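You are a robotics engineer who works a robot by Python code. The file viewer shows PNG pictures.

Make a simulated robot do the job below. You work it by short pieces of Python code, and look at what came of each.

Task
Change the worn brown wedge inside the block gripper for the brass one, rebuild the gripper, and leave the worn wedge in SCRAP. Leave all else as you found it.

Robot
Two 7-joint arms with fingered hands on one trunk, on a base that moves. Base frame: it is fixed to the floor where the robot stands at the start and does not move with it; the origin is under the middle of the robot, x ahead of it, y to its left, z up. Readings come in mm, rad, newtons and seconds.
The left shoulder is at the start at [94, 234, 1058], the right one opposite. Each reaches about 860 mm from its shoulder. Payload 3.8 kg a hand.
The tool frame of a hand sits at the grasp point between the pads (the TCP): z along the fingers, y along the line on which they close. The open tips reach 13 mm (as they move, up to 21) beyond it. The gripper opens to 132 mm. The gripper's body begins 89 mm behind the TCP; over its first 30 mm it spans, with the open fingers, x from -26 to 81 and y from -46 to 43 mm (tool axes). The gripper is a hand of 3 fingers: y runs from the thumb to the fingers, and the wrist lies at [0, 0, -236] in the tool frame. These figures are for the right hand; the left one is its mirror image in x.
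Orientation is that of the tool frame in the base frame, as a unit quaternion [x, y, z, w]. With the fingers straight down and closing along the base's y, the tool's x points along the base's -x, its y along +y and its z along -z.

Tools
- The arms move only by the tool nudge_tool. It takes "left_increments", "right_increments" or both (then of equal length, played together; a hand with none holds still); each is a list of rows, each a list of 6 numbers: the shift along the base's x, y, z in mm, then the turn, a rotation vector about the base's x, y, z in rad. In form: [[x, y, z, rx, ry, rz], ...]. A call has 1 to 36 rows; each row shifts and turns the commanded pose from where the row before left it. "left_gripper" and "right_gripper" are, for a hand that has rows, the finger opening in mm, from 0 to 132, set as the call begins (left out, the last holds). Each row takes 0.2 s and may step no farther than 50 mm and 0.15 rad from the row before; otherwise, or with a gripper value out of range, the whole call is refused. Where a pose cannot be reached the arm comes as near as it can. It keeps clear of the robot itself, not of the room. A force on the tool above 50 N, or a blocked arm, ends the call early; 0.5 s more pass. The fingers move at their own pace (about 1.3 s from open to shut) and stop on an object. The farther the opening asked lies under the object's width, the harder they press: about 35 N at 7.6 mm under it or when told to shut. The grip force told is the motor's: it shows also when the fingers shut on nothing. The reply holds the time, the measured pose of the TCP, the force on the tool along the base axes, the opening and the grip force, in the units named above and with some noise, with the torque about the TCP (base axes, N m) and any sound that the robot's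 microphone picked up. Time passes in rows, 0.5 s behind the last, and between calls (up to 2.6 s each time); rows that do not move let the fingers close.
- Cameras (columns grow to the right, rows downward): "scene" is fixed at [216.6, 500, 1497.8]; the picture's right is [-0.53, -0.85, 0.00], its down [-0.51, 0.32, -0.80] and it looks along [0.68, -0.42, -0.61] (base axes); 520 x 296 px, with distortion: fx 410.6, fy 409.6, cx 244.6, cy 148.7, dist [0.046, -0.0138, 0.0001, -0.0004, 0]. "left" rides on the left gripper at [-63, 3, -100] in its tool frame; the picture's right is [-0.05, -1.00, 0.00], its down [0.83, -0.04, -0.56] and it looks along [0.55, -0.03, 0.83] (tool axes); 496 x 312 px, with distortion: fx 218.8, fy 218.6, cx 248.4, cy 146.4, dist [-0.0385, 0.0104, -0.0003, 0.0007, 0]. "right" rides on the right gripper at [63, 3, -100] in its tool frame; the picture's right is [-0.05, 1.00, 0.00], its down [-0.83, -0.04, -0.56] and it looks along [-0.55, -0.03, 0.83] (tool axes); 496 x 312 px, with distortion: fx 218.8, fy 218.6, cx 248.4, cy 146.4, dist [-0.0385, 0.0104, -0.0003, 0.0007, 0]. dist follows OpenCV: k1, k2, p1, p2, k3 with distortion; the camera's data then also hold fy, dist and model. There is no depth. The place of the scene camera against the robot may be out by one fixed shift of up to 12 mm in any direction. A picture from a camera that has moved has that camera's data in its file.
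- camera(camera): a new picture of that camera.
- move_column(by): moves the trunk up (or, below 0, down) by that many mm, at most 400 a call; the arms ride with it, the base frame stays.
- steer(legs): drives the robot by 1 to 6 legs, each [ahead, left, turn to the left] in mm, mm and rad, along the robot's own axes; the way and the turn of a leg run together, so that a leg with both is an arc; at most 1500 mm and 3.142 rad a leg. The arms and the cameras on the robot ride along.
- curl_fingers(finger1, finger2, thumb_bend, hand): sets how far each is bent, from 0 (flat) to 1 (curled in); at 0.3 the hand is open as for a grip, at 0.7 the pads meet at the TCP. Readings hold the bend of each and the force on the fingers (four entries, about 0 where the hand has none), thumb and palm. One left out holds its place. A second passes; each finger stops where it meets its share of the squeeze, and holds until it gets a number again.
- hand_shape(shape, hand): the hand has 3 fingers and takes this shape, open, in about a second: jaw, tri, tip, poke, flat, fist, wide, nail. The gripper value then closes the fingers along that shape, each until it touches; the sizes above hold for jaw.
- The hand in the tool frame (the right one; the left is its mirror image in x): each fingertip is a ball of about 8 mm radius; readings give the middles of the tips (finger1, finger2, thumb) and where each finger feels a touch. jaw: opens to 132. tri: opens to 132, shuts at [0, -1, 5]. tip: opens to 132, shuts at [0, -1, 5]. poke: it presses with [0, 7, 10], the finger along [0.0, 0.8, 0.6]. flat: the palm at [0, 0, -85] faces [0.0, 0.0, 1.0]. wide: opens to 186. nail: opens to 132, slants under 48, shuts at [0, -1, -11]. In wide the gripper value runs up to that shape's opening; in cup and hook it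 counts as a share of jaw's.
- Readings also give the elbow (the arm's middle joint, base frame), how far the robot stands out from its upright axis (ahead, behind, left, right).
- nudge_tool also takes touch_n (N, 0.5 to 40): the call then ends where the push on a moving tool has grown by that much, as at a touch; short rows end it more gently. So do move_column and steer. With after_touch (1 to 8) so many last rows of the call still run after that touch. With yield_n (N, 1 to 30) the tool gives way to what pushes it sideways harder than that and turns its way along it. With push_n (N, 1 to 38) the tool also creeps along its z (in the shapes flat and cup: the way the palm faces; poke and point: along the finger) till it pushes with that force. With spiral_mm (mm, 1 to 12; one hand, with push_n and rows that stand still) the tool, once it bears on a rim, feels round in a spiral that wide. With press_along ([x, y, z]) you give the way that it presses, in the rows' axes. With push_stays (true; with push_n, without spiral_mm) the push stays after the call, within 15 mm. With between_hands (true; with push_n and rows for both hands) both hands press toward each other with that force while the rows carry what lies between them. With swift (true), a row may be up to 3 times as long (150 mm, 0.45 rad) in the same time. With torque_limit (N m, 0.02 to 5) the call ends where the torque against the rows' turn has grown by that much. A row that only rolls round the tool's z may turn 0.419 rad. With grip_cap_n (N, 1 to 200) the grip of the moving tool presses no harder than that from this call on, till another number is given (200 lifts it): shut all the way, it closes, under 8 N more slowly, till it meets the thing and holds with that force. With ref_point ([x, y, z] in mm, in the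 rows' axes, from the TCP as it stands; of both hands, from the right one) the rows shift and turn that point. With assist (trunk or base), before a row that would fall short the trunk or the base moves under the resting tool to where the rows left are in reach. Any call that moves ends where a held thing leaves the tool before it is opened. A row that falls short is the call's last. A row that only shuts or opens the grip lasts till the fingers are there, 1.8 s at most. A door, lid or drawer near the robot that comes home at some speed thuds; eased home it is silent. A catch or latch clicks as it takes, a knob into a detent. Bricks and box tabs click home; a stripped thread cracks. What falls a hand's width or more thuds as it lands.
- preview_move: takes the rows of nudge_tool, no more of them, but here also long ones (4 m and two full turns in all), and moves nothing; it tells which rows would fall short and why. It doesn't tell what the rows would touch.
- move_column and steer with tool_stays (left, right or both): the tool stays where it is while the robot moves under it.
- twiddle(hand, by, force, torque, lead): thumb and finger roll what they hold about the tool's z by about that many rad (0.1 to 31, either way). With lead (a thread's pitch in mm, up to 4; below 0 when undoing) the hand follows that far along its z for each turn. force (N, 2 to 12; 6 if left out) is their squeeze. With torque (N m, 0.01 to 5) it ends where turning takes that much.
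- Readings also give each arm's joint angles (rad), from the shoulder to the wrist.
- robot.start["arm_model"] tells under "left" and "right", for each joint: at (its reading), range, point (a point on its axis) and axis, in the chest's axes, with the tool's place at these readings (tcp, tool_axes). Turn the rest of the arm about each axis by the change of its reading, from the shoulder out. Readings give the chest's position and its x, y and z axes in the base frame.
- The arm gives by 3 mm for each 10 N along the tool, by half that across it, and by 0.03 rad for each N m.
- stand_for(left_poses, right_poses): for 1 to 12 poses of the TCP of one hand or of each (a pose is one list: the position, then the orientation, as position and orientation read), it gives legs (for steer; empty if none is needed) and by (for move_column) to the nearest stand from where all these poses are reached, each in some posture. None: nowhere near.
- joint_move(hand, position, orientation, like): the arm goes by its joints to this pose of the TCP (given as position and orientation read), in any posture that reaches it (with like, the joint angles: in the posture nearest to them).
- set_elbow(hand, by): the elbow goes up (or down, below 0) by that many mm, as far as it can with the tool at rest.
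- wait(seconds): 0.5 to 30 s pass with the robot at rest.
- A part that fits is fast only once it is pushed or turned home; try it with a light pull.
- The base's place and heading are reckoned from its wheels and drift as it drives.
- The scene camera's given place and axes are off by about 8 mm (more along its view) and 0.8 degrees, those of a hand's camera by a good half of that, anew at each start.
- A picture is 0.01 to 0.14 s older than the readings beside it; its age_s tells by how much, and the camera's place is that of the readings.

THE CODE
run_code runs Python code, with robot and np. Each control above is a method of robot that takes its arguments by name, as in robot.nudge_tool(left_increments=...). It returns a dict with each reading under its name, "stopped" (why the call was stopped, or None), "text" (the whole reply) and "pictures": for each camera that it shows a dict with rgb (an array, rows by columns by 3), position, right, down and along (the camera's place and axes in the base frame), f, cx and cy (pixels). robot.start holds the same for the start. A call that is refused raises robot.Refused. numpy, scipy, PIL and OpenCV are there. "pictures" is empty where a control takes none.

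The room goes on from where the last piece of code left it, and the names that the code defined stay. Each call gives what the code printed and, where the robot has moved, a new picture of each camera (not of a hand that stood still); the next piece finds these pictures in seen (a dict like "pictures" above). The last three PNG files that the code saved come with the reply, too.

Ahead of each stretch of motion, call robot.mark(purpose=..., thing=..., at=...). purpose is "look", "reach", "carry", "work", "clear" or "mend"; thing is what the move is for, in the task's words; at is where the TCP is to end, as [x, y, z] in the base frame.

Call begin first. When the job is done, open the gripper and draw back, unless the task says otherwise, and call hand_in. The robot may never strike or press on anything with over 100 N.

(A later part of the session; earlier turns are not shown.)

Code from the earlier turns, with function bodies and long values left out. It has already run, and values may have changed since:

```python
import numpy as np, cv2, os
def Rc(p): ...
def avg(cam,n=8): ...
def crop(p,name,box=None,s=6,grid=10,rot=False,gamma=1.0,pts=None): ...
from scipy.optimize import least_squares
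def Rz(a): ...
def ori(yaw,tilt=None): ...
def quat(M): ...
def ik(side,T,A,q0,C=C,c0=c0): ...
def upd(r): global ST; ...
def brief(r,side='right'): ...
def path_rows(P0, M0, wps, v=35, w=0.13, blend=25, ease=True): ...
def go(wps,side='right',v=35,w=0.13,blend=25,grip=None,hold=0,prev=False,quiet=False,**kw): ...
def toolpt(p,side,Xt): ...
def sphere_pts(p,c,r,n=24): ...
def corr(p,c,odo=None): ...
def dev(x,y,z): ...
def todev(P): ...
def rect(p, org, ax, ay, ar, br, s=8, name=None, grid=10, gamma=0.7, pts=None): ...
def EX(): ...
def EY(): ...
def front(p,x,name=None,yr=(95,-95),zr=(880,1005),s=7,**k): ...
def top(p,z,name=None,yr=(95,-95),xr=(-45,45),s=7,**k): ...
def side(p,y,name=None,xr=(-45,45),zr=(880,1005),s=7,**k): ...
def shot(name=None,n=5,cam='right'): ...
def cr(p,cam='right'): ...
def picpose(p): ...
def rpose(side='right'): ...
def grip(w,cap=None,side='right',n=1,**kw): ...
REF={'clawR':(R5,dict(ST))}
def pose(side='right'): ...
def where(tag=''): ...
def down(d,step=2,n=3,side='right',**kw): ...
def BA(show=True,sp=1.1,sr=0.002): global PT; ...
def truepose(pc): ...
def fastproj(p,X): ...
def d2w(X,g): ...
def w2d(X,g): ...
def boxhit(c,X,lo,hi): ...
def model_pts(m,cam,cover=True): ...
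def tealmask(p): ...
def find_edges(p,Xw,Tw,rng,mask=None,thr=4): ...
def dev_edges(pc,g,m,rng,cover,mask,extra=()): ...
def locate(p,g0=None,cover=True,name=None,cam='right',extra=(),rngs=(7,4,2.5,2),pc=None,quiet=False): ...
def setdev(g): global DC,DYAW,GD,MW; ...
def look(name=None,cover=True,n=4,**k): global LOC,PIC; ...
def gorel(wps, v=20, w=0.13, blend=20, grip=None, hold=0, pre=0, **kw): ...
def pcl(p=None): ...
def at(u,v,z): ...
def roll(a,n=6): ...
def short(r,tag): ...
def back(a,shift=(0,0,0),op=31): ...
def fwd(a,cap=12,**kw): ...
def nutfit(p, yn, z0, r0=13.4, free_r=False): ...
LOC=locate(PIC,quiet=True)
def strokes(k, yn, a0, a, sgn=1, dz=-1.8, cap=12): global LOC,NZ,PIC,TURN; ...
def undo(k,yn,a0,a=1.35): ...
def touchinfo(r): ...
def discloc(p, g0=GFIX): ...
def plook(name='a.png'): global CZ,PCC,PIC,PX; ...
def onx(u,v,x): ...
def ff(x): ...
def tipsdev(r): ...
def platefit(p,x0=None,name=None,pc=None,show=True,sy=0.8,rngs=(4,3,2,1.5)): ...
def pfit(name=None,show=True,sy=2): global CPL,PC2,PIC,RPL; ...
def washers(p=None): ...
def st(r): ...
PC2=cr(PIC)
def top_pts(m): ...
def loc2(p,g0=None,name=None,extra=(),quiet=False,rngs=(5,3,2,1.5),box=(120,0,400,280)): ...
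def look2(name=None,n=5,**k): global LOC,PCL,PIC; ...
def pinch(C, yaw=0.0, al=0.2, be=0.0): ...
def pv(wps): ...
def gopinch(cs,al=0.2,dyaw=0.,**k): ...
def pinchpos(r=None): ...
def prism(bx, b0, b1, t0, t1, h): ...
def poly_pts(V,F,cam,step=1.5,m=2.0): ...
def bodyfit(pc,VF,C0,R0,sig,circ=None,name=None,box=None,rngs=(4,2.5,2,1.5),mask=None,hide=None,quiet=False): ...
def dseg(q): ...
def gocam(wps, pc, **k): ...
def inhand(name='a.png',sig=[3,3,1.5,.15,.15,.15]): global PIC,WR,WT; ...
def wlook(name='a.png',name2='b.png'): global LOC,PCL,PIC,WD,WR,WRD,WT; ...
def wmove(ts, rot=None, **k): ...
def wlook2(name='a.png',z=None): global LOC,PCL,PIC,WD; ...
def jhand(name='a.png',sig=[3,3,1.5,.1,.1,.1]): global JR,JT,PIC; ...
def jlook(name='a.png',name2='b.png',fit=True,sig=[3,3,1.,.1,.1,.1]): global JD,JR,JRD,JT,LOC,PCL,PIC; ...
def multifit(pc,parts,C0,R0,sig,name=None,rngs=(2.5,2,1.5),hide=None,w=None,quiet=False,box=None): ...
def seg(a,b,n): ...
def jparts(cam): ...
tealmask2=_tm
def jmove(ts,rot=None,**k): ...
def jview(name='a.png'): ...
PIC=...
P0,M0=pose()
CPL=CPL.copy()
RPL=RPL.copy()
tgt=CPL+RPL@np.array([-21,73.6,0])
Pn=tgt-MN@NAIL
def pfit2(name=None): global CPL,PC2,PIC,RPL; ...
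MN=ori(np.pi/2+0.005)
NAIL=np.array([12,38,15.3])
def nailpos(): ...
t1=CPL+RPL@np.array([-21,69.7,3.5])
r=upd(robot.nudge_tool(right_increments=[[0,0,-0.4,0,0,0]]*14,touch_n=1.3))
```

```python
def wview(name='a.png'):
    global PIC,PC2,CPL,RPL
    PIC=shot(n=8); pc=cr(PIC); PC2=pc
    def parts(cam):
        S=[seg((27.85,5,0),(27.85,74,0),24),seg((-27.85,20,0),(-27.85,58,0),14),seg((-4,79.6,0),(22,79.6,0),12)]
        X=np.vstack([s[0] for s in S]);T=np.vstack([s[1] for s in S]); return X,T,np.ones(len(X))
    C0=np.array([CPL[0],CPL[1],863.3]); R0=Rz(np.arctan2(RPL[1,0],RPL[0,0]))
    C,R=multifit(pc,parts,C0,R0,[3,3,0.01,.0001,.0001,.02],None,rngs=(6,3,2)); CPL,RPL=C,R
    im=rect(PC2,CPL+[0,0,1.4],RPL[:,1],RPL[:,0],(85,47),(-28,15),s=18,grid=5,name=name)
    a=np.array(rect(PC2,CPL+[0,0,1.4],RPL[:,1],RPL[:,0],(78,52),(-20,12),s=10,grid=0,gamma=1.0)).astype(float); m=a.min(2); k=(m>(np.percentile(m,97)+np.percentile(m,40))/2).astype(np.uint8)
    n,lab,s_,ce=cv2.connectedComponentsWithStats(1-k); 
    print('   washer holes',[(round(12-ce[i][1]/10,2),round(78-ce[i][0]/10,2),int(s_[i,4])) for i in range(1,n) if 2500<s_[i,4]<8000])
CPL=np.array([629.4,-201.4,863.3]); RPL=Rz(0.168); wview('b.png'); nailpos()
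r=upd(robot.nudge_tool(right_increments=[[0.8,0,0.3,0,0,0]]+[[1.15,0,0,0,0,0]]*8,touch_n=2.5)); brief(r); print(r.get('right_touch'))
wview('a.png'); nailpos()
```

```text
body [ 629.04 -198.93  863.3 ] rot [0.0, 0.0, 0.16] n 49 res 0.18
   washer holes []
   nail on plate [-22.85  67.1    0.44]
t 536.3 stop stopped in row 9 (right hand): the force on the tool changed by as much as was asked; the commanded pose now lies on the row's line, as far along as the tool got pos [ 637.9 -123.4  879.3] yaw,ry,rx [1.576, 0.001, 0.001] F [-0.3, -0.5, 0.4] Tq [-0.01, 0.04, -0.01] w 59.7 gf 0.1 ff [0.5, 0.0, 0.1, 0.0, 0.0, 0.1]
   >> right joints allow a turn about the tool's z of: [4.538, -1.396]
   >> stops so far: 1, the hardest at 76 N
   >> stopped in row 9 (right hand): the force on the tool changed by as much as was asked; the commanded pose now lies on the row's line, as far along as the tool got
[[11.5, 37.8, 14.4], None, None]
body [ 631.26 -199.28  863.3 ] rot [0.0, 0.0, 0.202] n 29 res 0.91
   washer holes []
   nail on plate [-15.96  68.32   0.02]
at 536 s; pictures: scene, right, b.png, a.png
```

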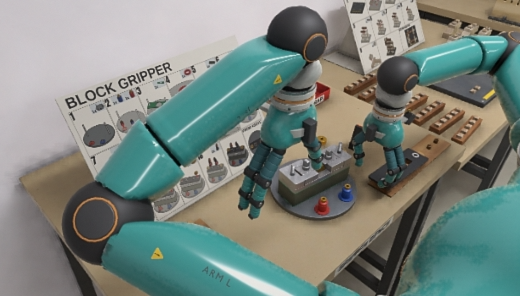

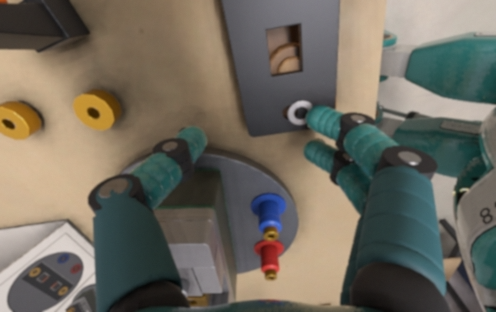

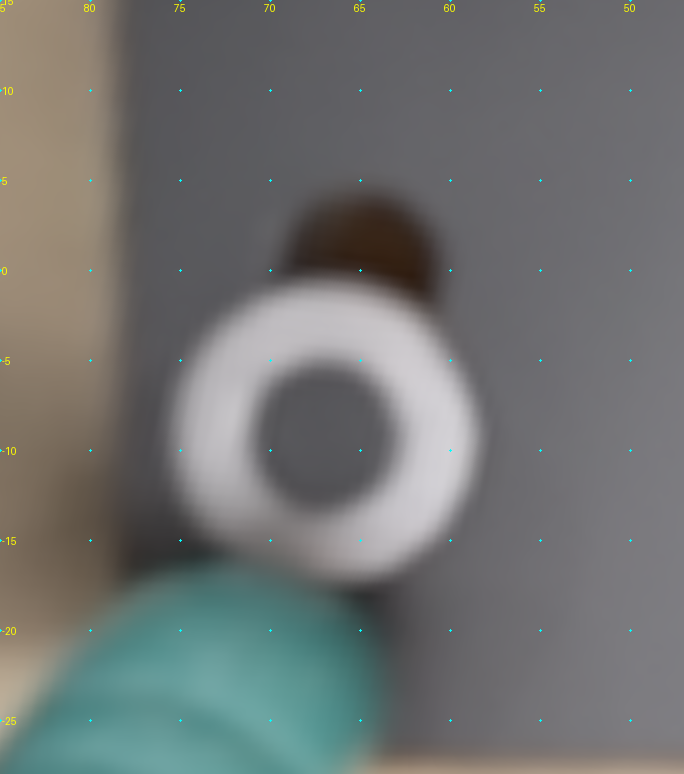

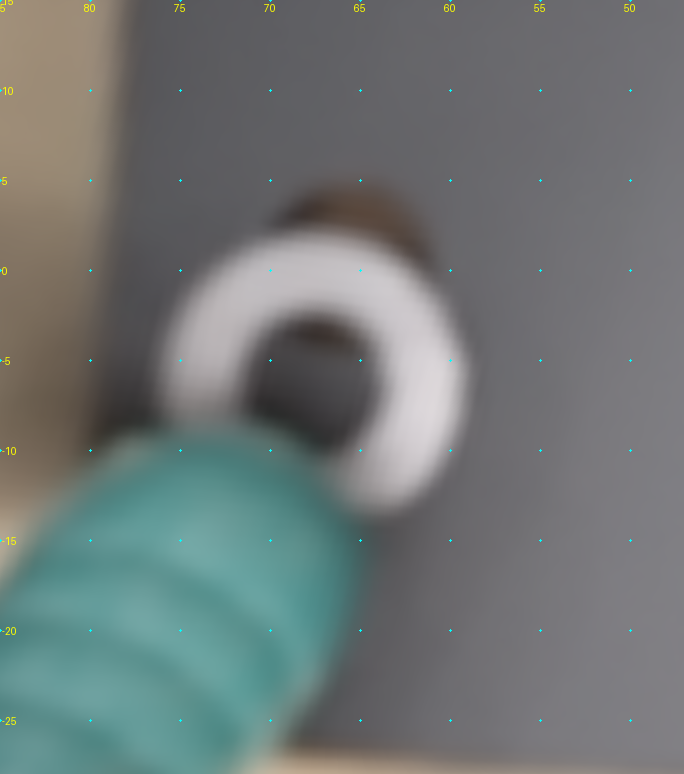

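```python
CPL=np.array([627.2,-199,863.3]); RPL=Rz(0.12); wview('a.png'); nailpos()
rect(PC2,CPL,RPL[:,1],RPL[:,0],(90,-10),(-38,38),s=9,grid=5,name='b.png')
ps=avg('scene',8); crop(ps,'c.png',(360,130,450,205),s=9,grid=0)
```

```text
body [ 626.74 -199.39  863.3 ] rot [-0.0, -0.0, 0.133] n 50 res 0.08
   washer holes []
   nail on plate [-16.14  66.56   0.02]
at 536 s; pictures: a.png, b.png, c.png
```

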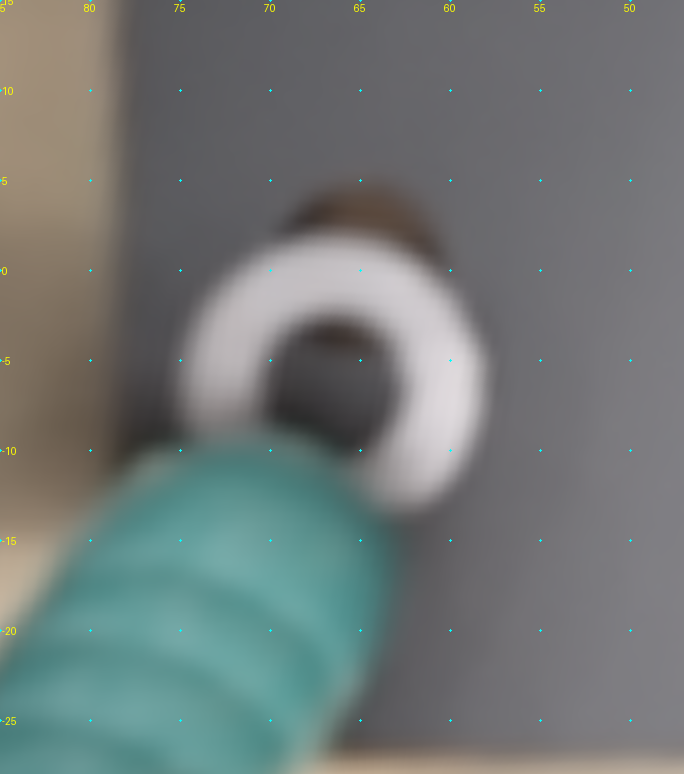

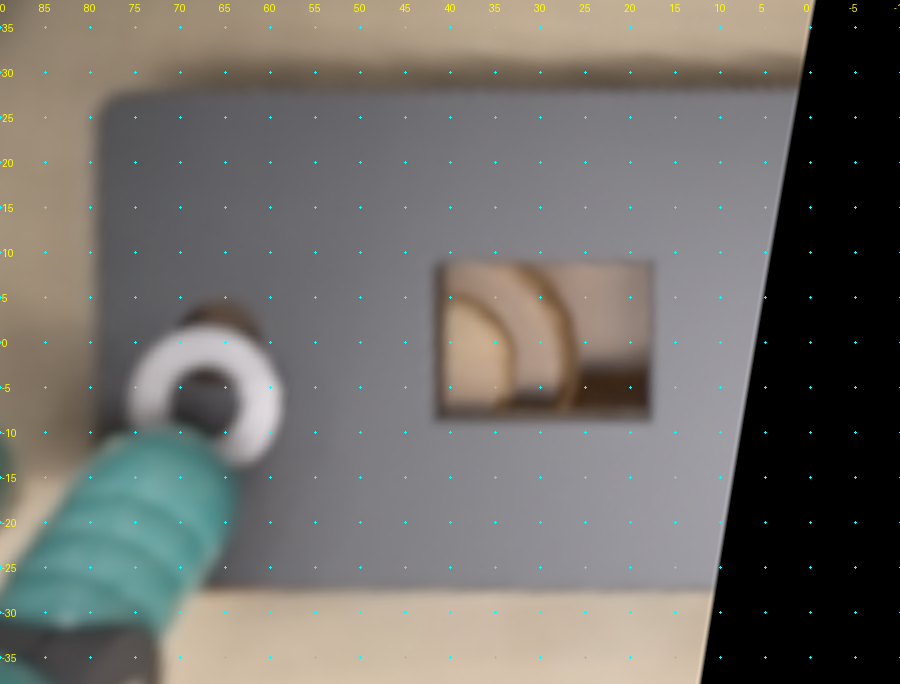

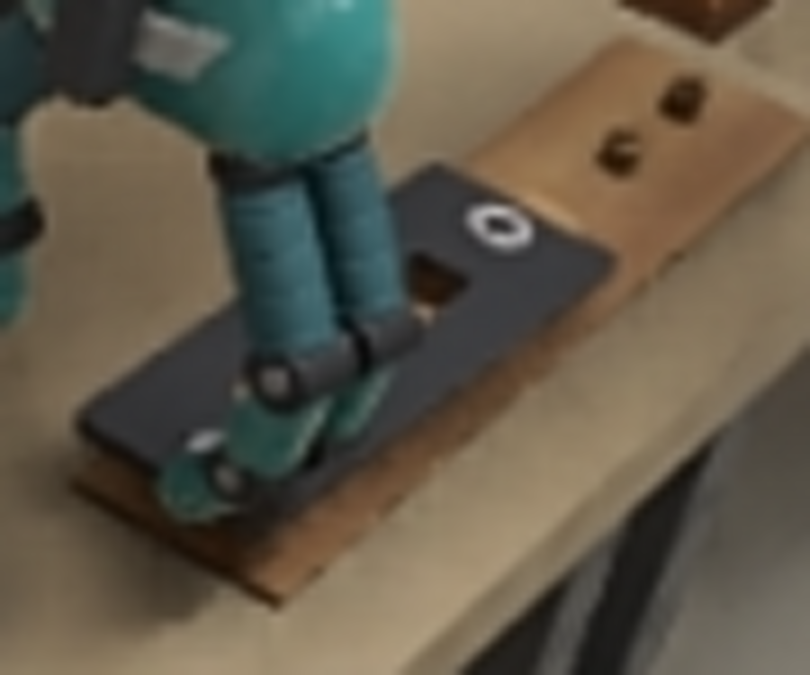

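```python
r=upd(robot.nudge_tool(right_increments=[[0.3,0,0.45,0,0,0]]+[[0.85,0,0,0,0,0]]*5)); brief(r); print(r.get('right_touch'))
wview('a.png'); nailpos()
```

```text
t 538.0 stop None pos [ 642.4 -123.3  877.1] yaw,ry,rx [1.576, 0.003, -0.0] F [0.3, -1.2, 0.2] Tq [-0.02, 0.03, 0.0] w 60.2 gf 0.1 ff [1.1, 0.0, 0.0, 0.0, 0.0, 0.0]
   >> right joints allow a turn about the tool's z of: [4.538, -1.396]
   >> stops so far: 1, the hardest at 76 N
[[10.9, 38.7, 12.6], None, None]
body [ 627.82 -199.08  863.3 ] rot [0.0, 0.0, 0.133] n 50 res 0.08
   washer holes []
   nail on plate [-12.22  65.56   0.29]
at 538 s; pictures: scene, right, a.png
```

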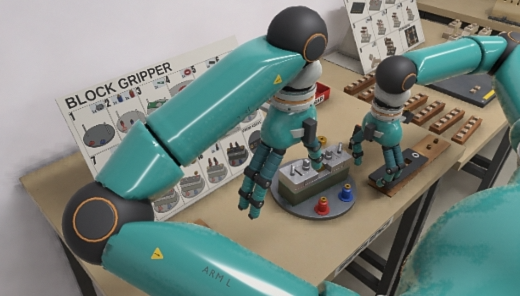

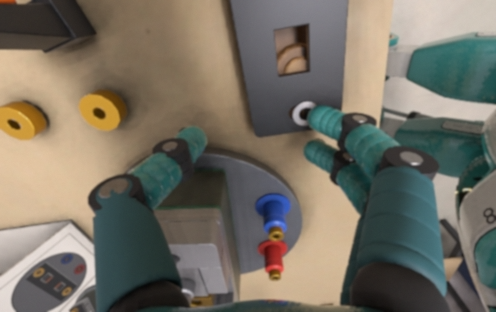

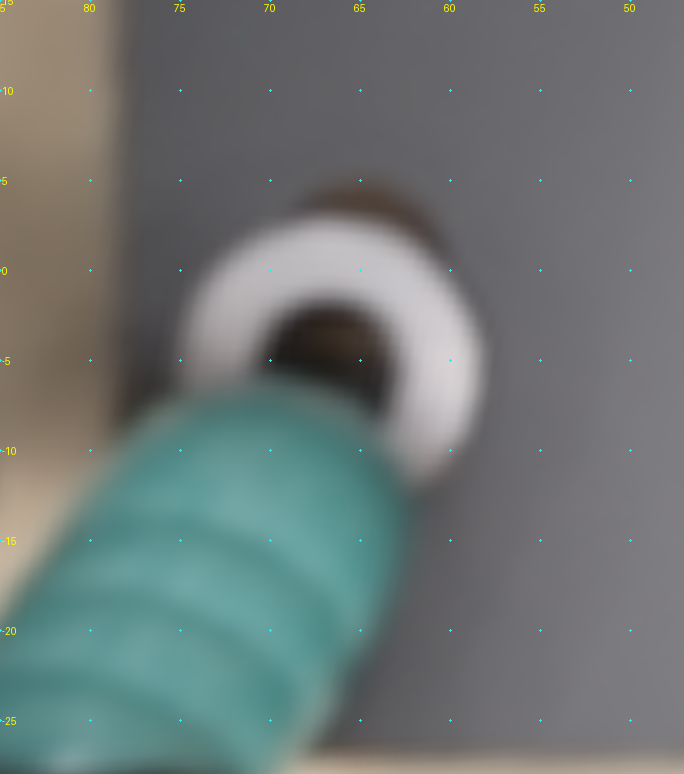

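```python
r=upd(robot.nudge_tool(right_increments=[[0.75,0,0,0,0,0]]*4)); brief(r); print(r.get('right_touch'))
wview('a.png'); nailpos()
```

```text
t 539.0 stop None pos [ 646.7 -123.8  878.3] yaw,ry,rx [1.576, 0.001, 0.001] F [-0.6, 0.6, -0.1] Tq [-0.02, 0.01, 0.01] w 60.0 gf 0.0 ff [0.3, 0.0, 0.0, 0.1, 0.1, 0.0]
   >> right joints allow a turn about the tool's z of: [4.538, -1.396]
   >> stops so far: 1, the hardest at 76 N
None
body [ 627.18 -199.41  863.31] rot [0.0, 0.0, 0.132] n 49 res 0.30
   washer holes []
   nail on plate [-8.62 63.71  1.65]
at 539 s; pictures: scene, right, a.png
```

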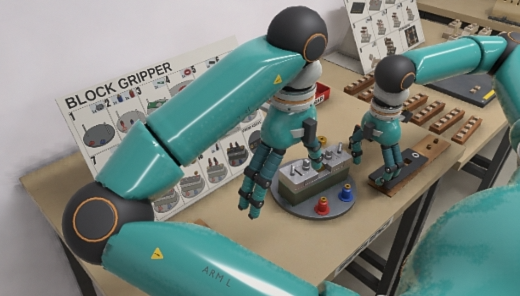

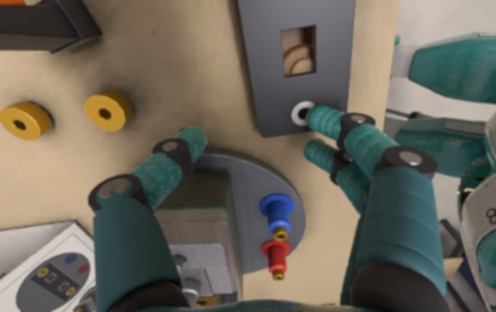

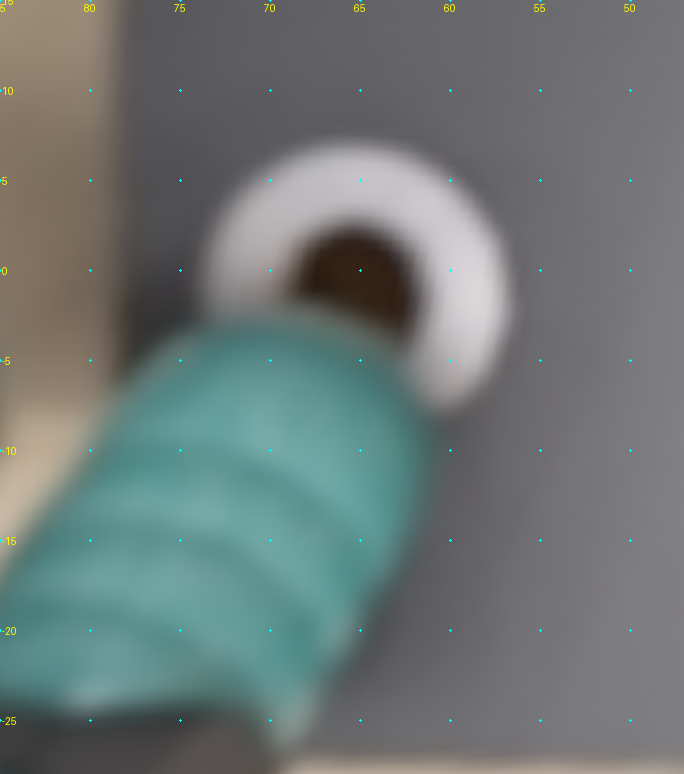

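```python
def ring(pc,C,R,x0,y0,z=1.4,name=None):
    # fit the washer's outer and inner rims in plate coordinates
    a=np.linspace(0,2*np.pi,40,endpoint=False); u=np.stack([np.cos(a),np.sin(a),0*a],1); T=np.tile(np.stack([-np.sin(a),np.cos(a),0*a],1),(2,1)); U=np.vstack([8.3*u,4.1*u]); mask=tealmask2(pc); x=np.array([x0,y0,1.])
    W=lambda x: (U*x[2]+[x[0],x[1],z])@R.T+C
    for rng in(2.5,1.5,1.5):
        e,n,ok=find_edges(pc,W(x),T@R.T,rng,mask,thr=8)
        x=least_squares(lambda x:((fastproj(pc,W(x))-e)*n).sum(1)[ok]/.3,x,loss='cauchy').x
    return x.round(2),ok.sum()
print(ring(PC2,CPL,RPL,-1.2,65.2))
r=upd(robot.nudge_tool(right_increments=[[0.45,0.25,-0.15,0,0,0]]*2)); brief(r); print(r.get('right_touch'))
wview('a.png'); print(ring(PC2,CPL,RPL,-0.3,65.4))
```

```text
(array([-1.48, 65.32,  0.99]), np.int64(48))
t 540.0 stop None pos [ 646.6 -123.1  879.7] yaw,ry,rx [1.576, 0.001, 0.001] F [-0.6, -0.1, 0.5] Tq [-0.01, -0.02, -0.02] w 60.0 gf 0.1 ff [0.0, 0.0, 0.1, 0.0, 0.1, 0.0]
   >> right joints allow a turn about the tool's z of: [4.538, -1.396]
   >> stops so far: 1, the hardest at 76 N
None
body [ 626.83 -198.26  863.31] rot [0.0, 0.0, 0.134] n 49 res 0.29
   washer holes []
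(array([-0.59, 65.84,  0.99]), np.int64(48))
at 540 s; pictures: scene, a.png
```

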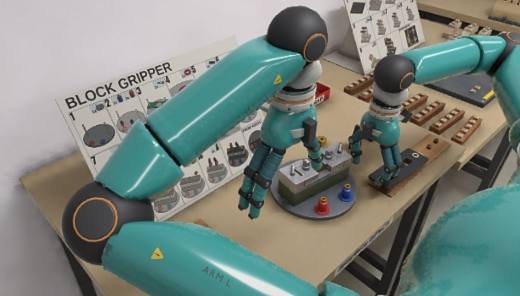

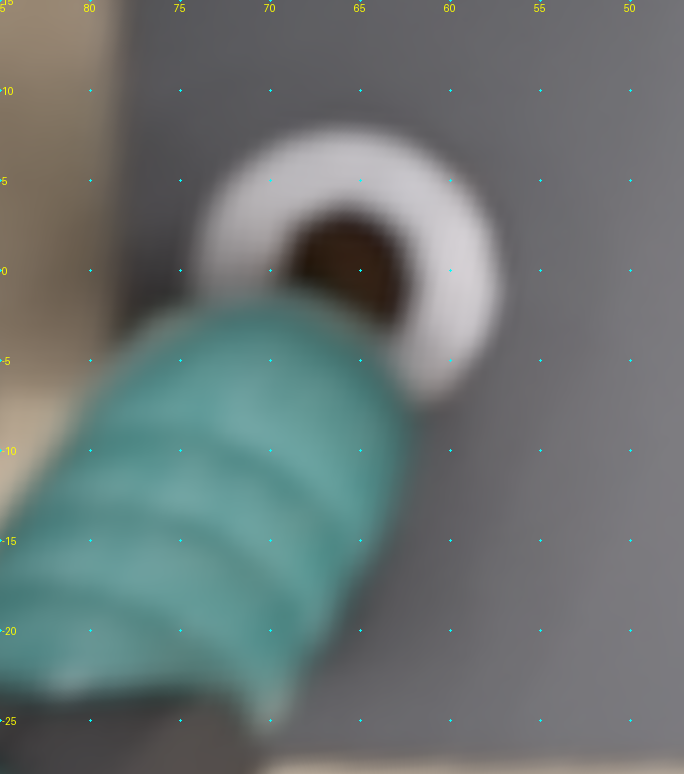

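```python
robot.mark(purpose='reach',thing='cover',at=[628,-199,848])
P0,M0=pose(); MF=ori(np.pi/2+0.134); exp=Rz(0.134)@[1,0,0]; eyp=Rz(0.134)@[0,1,0]
CP0=np.array([626.9,-199.0,863.0])
r=go([(P0+[0,0,10],None),(np.r_[CP0[:2]+[0,12],902],MF),(np.r_[CP0[:2],898],MF)],v=14,blend=10)
r=upd(robot.hand_shape(shape='nail',hand='right'))
CPL=CP0.copy(); RPL=Rz(0.134); pfit('a.png')
print('washers',ring(PC2,CPL,RPL,0,66),ring(PC2,CPL,RPL,0,-66))
rect(PC2,CPL+[0,0,1],RPL[:,1],RPL[:,0],(90,-90),(-45,45),s=6,name='b.png')
```

```text
t 542.0 stop None pos [ 628.4 -200.8  897.9] yaw,ry,rx [1.708, 0.001, -0.002] F [0.4, 0.4, 0.2] Tq [-0.03, 0.0, -0.02] w 59.9 gf 0.1 ff [0.1, 0.0, 0.0, 0.0, 0.0, 0.0]
   >> right joints allow a turn about the tool's z of: [4.887, -1.047]
   >> stops so far: 1, the hardest at 76 N
plate centre [ 627.95 -199.14  864.  ] yaw 0.133 normal [-0.005, 0.012, 1.0] in tool [-2.02  2.09 33.84] tcp [ 630.36 -200.71  897.84]
washers (array([-0.32, 66.23,  1.  ]), np.int64(78)) (array([ -0.57, -66.05,   0.97]), np.int64(68))
at 543 s; pictures: scene, right, a.png, b.png
```

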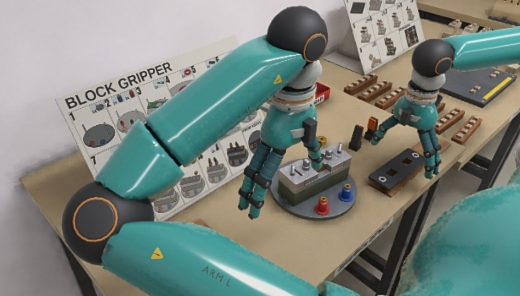

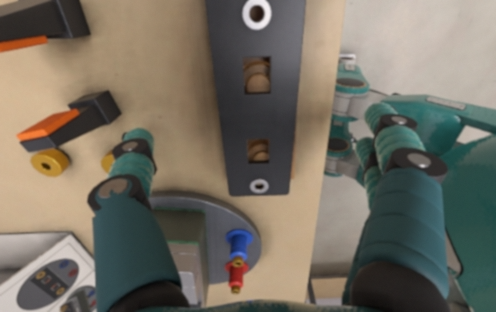

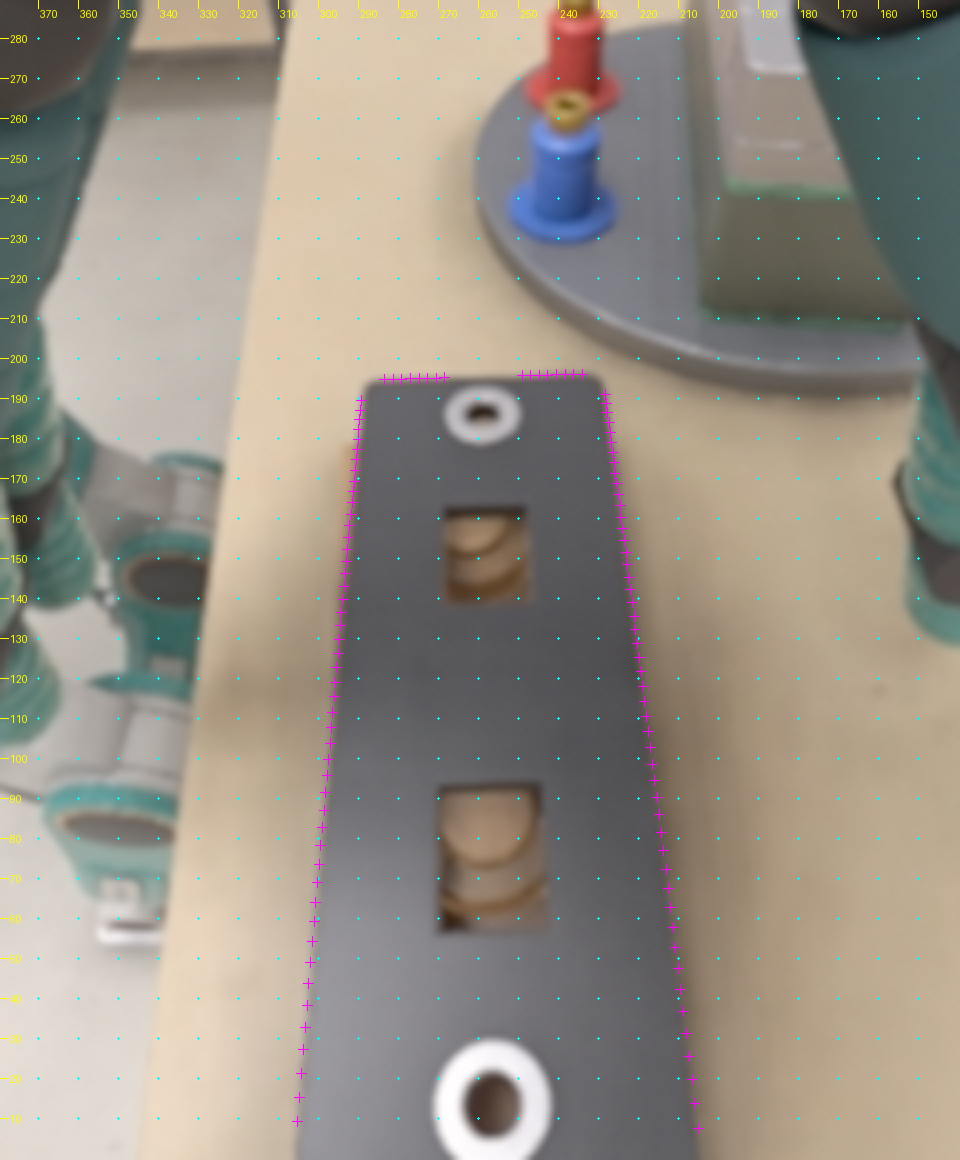

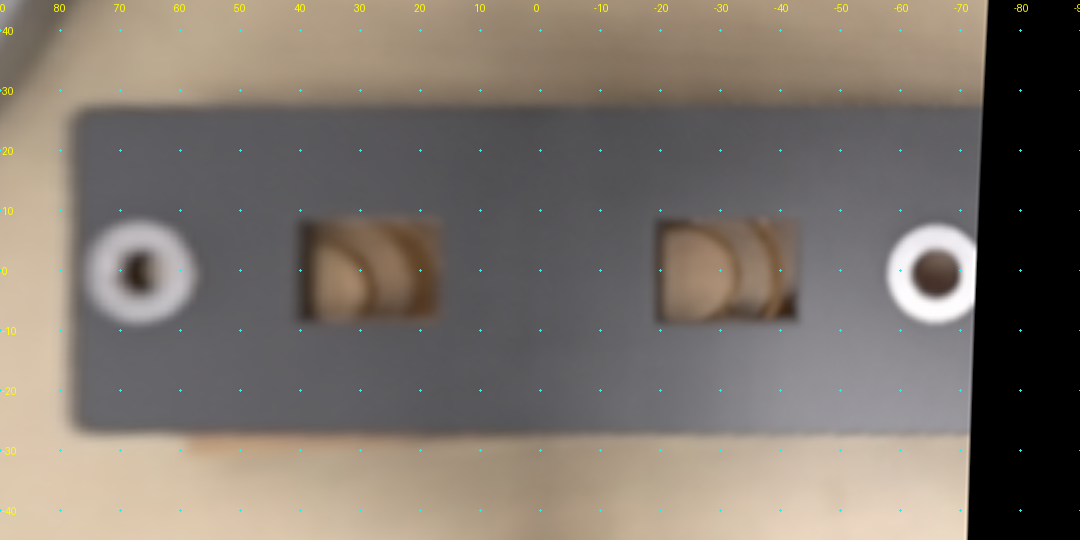

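```python
MF=ori(np.pi/2+0.133)
r=gocam([(np.r_[CPL[:2]+0.6*exp[:2]-0.7*eyp[:2],873],MF)],PC2,v=7,grip_cap_n=12,right_gripper=64); print(r['right_fingertips'])
pfit('a.png'); st(r)
```

```text
t 544.6 stop None pos [ 624.4 -197.1  871.2] yaw,ry,rx [1.708, 0.001, -0.002] F [0.5, -0.7, -0.4] Tq [0.0, 0.02, -0.01] w 65.1 gf 0.0 ff [0.0, 0.0, 0.0, 0.0, 0.0, 0.0]
   >> right joints allow a turn about the tool's z of: [4.887, -1.047]
   >> stops so far: 1, the hardest at 76 N
[[11.8, 38.6, 0.1], [-12.0, 39.2, -1.0], [0.9, -43.1, 1.9]]
plate centre [ 627.43 -200.15  863.5 ] yaw 0.132 normal [-0.002, 0.005, 1.0] in tool [ 1.31 -0.72  7.95] tcp [ 626.54 -198.93  871.45]
c 2.0 -1.0 depth fingers -11.3 -11.9 thumb -14.4
at 545 s; pictures: scene, right, a.png
```

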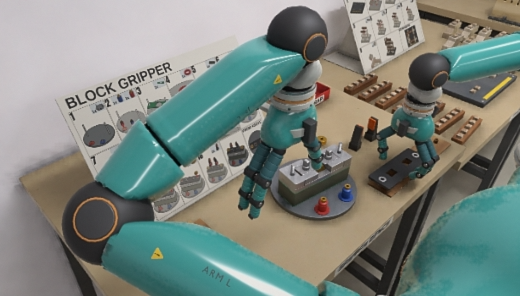

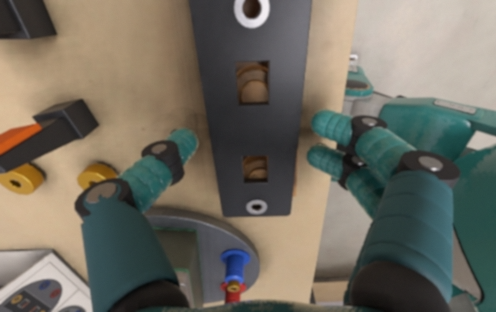

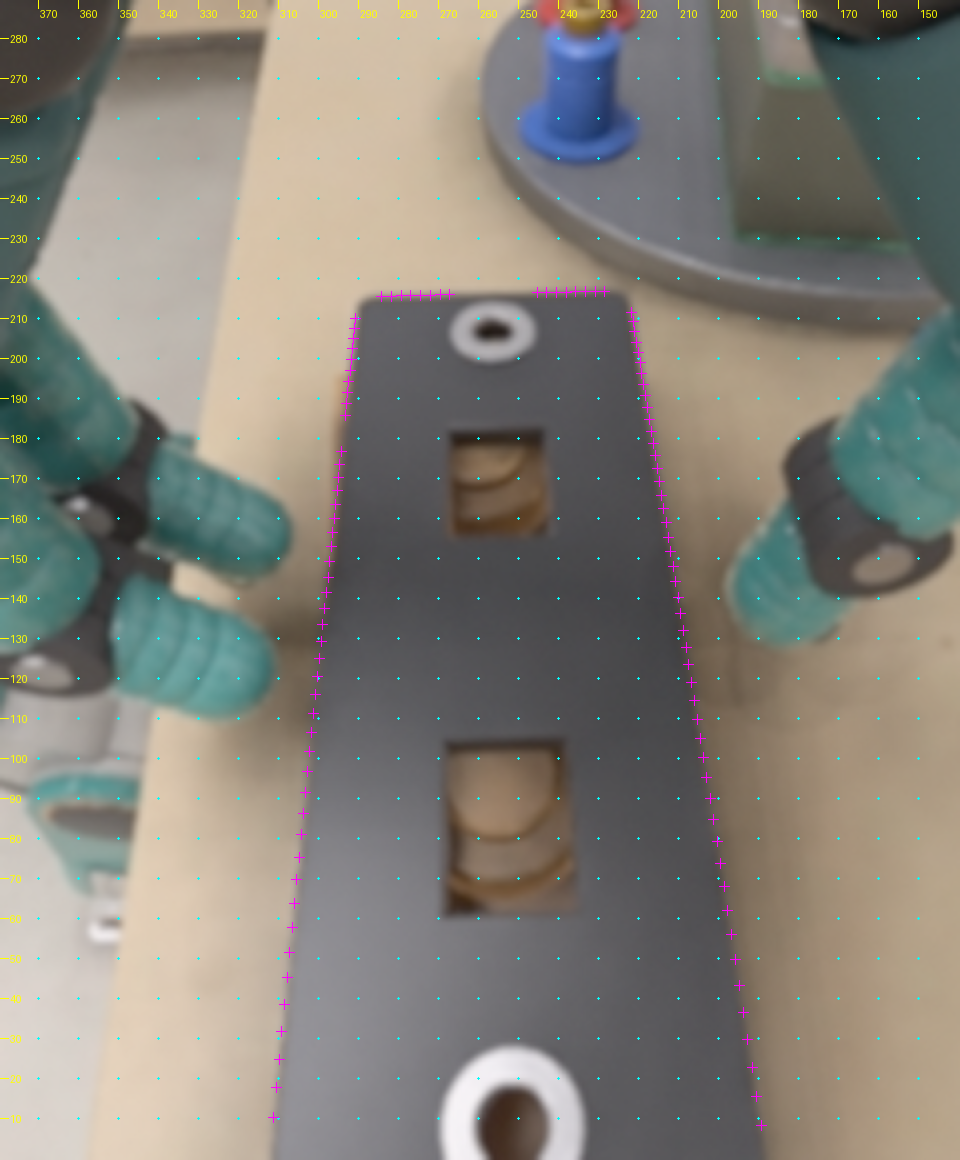

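```python
rows=[list(np.r_[-0.1*exp-0.4*eyp+[0,0,-3.3],0,0,0])]*5+[[0,0,-1.5,0,0,0]]*2+[[0,0,-0.8,0,0,0]]*5
r=upd(robot.nudge_tool(right_increments=rows,right_gripper=61,touch_n=2)); brief(r); print(r['right_fingertips'],r.get('right_touch'))
pfit('a.png'); st(r)
```

```text
t 547.3 stop None pos [ 624.  -197.8  847.5] yaw,ry,rx [1.708, 0.001, -0.002] F [-0.2, 0.4, -0.3] Tq [0.0, -0.01, -0.01] w 60.9 gf 0.1 ff [0.0, 0.1, 0.0, 0.0, 0.0, 0.0]
   >> right joints allow a turn about the tool's z of: [4.887, -1.047]
   >> stops so far: 1, the hardest at 76 N
[[12.4, 37.2, -2.0], [-12.0, 38.0, -2.6], [0.1, -40.2, -3.5]] None
plate centre [ 626.66 -199.52  863.79] yaw 0.130 normal [-0.002, 0.006, 1.0] in tool [  0.26  -1.09 -15.53] tcp [ 625.52 -199.47  848.27]
c 1.3 -0.2 depth fingers -10.3 -11.1 thumb -11.1
at 547 s; pictures: scene, right, a.png
```

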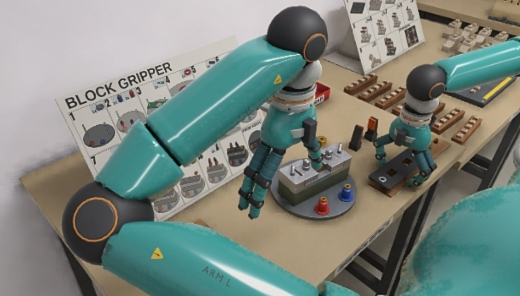

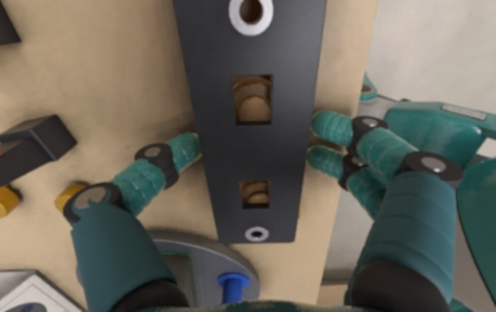

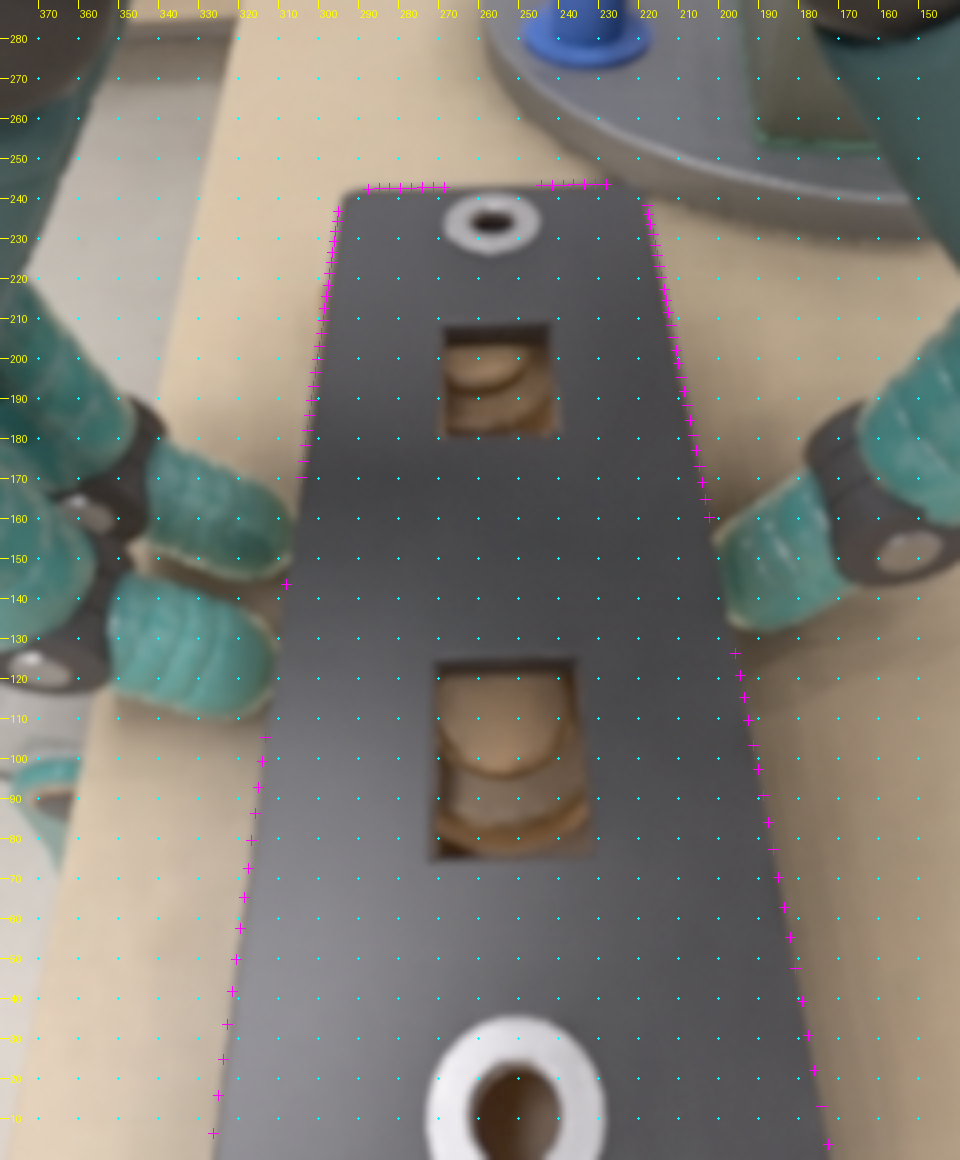

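```python
rows=[[0,0,-0.42,0,0,0]]*11
r=upd(robot.nudge_tool(right_increments=rows,right_gripper=49,grip_cap_n=5,touch_n=2.5)); brief(r); print(r['right_fingertips'],r.get('right_touch'))
pfit('a.png'); st(r); print('washers',ring(PC2,CPL,RPL,0,66),ring(PC2,CPL,RPL,0,-66))
```

```text
t 550.1 stop None pos [ 624.1 -198.7  844.9] yaw,ry,rx [1.708, 0.001, -0.002] F [0.4, -0.3, -1.1] Tq [-0.01, -0.02, 0.05] w 40.6 gf 1.3 ff [0.5, 0.4, 0.0, 0.0, 0.7, 0.0]
   >> right joints allow a turn about the tool's z of: [4.887, -1.047]
   >> stops so far: 1, the hardest at 76 N
[[12.0, 27.3, -11.3], [-11.9, 26.9, -10.9], [-0.6, -31.5, -12.1]] [[12.5, 21.9, -15.4], [-11.4, 22.1, -16.8], [-0.3, -33.9, -21.5]]
plate centre [ 631.83 -199.08  868.36] yaw 0.132 normal [-0.097, -0.036, 0.995] in tool [  0.38  -4.93 -23.83] tcp [ 626.84 -199.44  844.54]
c 6.5 -0.6 depth fingers -4.7 -4.3 thumb 1.9
washers (array([-0.26, 66.52,  0.99]), np.int64(80)) (array([ -0.45, -66.63,   0.96]), np.int64(52))
at 550 s; pictures: scene, right, a.png
```

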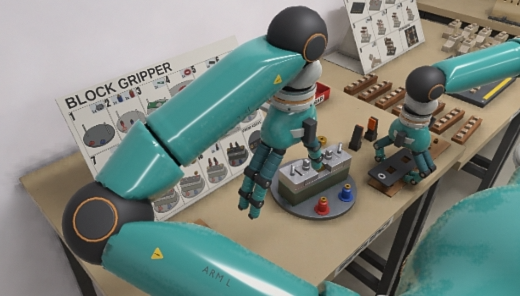

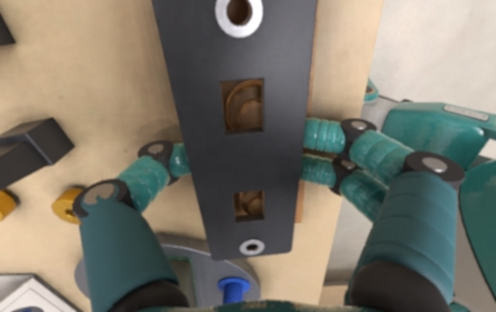

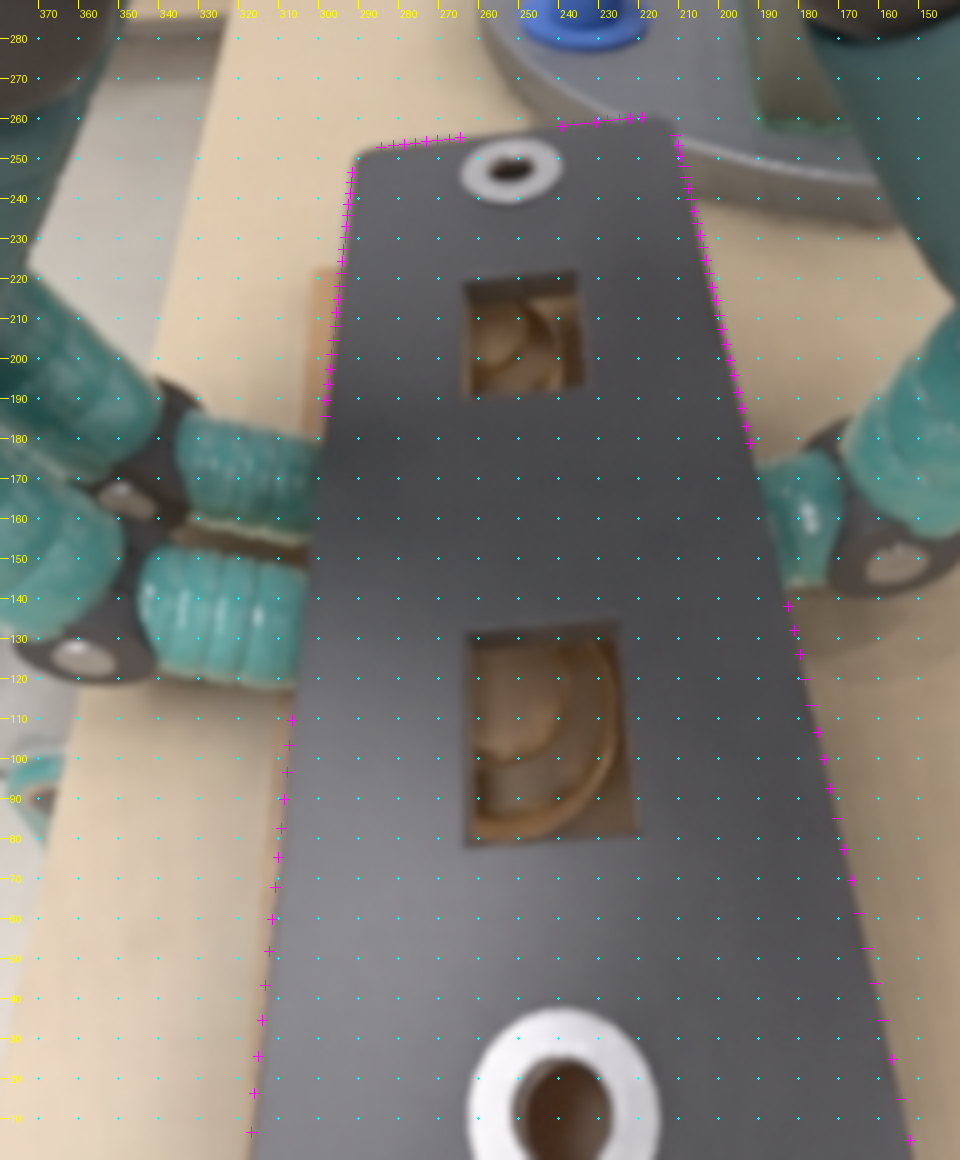

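```python
rows=[list(np.r_[-0.8*exp,0,0,0])]*10+[[0]*6]*4
r=upd(robot.nudge_tool(right_increments=rows,right_gripper=22,grip_cap_n=5)); brief(r); print(r['right_fingertips'],r.get('right_touch'))
CPL=CPL-5*exp; pfit('a.png'); st(r); print('washers',ring(PC2,CPL,RPL,0,66),ring(PC2,CPL,RPL,0,-66))
```

```text
t 553.4 stop None pos [ 618.  -200.4  843.1] yaw,ry,rx [1.708, 0.001, -0.002] F [0.8, 0.7, 0.4] Tq [-0.02, 0.01, 0.0] w 18.7 gf 1.2 ff [0.7, 0.2, 0.0, 0.0, 0.8, 0.0]
   >> right joints allow a turn about the tool's z of: [4.887, -1.047]
   >> stops so far: 1, the hardest at 76 N
[[12.6, 16.9, -10.7], [-11.7, 16.4, -11.3], [-1.1, -19.3, -12.6]] [[12.2, 22.7, -20.4], None, [0.8, -32.8, -25.4]]
plate centre [ 622.77 -201.69  872.4 ] yaw 0.176 normal [-0.084, -0.05, 0.995] in tool [  2.05  -4.46 -28.16] tcp [ 618.08 -200.34  844.23]
c -2.8 -1.8 depth fingers 6.2 6.7 thumb 13.6
washers (array([-0.28, 66.5 ,  0.99]), np.int64(80)) (array([ -0.39, -66.33,   0.95]), np.int64(46))
at 553 s; pictures: scene, right, a.png
```

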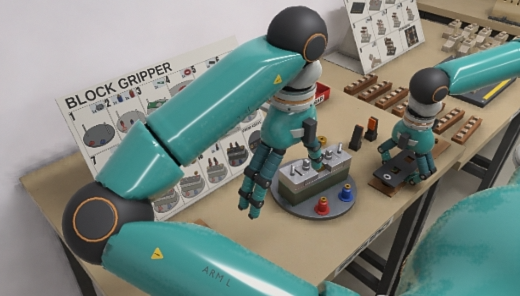

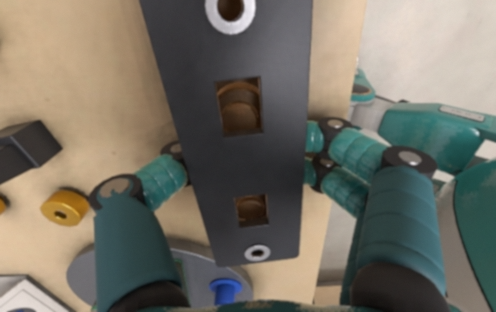

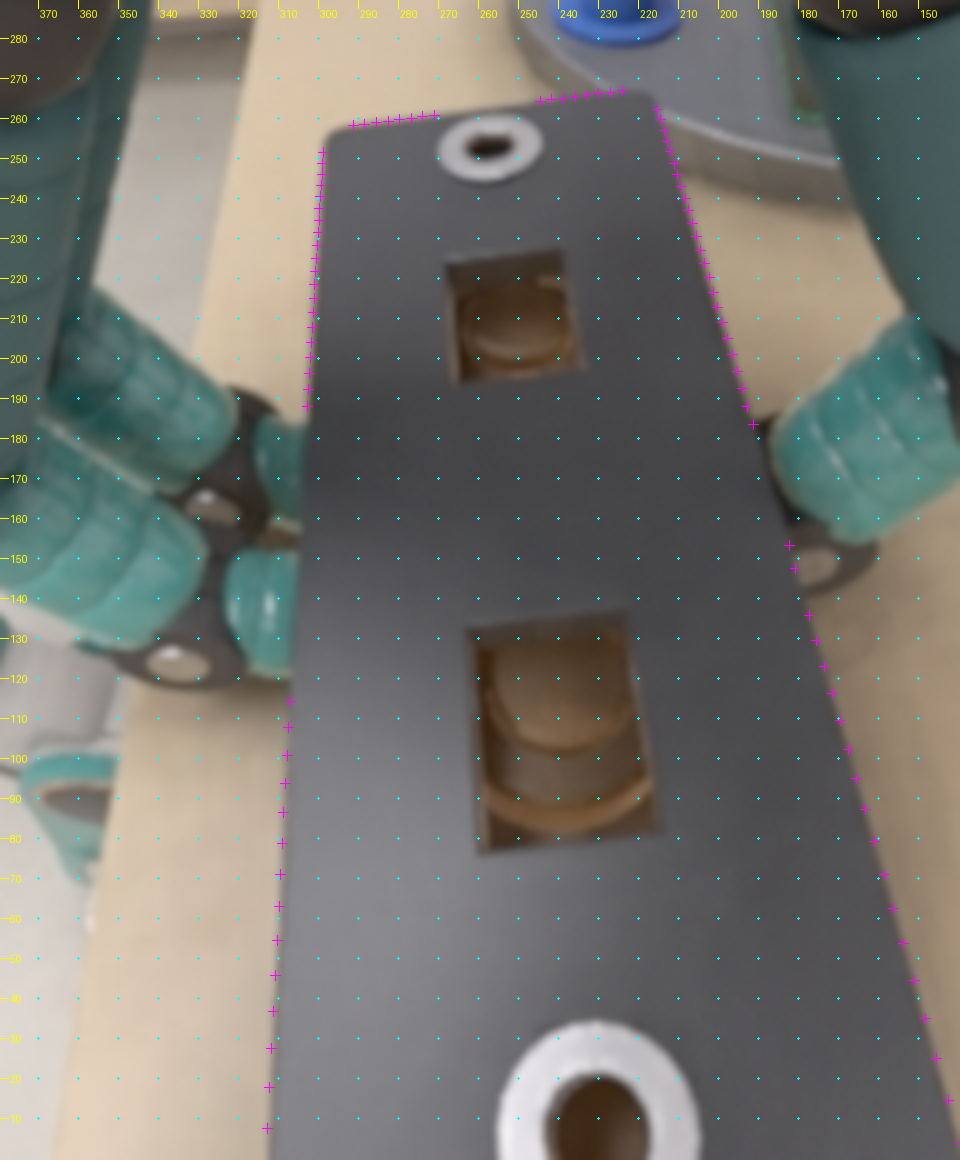

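```python
robot.mark(purpose='carry',thing='cover',at=[692,-3,903])
P,M=truepose(PC2); CT=M.T@(CPL-P); CR=M.T@RPL; P0,M0=pose(); off=P0-P
setdev([695.3,-3.0,0,0.021])
def platepose(C,yaw): Mn=Rz(yaw)@CR.T; return np.array(C,float)-Mn@CT,Mn
wps=[platepose(CPL+[0,0,16],0.17),platepose([630,-196,935],0.15),platepose([662,-120,980],0.08),platepose(dev(0,0,980),0.021),platepose(dev(0,0,972),0.021)]
rows=path_rows(P,M,wps,13,0.05,40); print(len(rows))
r=upd(robot.nudge_tool(right_increments=rows)); brief(r); print(r['right_fingertips'],r.get('right_touch'))
PIC=shot(); P,M=truepose(cr(PIC)); CPL=P+M@CT; RPL=M@CR
pfit('a.png'); st(r); print('washers',ring(PC2,CPL,RPL,0,66),ring(PC2,CPL,RPL,0,-66))
```

```text
25
t 558.7 stop None pos [685.6  -0.6 943.1] yaw,ry,rx [1.55, 0.091, -0.033] F [0.1, 0.1, -1.3] Tq [0.02, 0.01, 0.04] w 18.4 gf 0.9 ff [0.7, 0.3, 0.0, 0.1, 0.9, 0.0]
   >> right joints allow a turn about the tool's z of: [4.887, -1.396]
   >> stops so far: 1, the hardest at 76 N
[[11.4, 16.3, -11.9], [-11.7, 16.4, -11.3], [0.1, -20.5, -11.7]] [[12.2, 21.5, -20.8], None, [1.4, -33.2, -25.2]]
plate centre [695.7   -3.56 970.9 ] yaw 0.020 normal [0.015, -0.001, 1.0] in tool [  1.72  -4.56 -27.72] tcp [688.63  -2.65 943.68]
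c 100.0 182.6 depth fingers 6.8 6.7 thumb 12.4
washers (array([-0.21, 66.42,  0.99]), np.int64(80)) (array([ -0.4 , -66.53,   0.93]), np.int64(45))
at 559 s; pictures: scene, right, a.png
```

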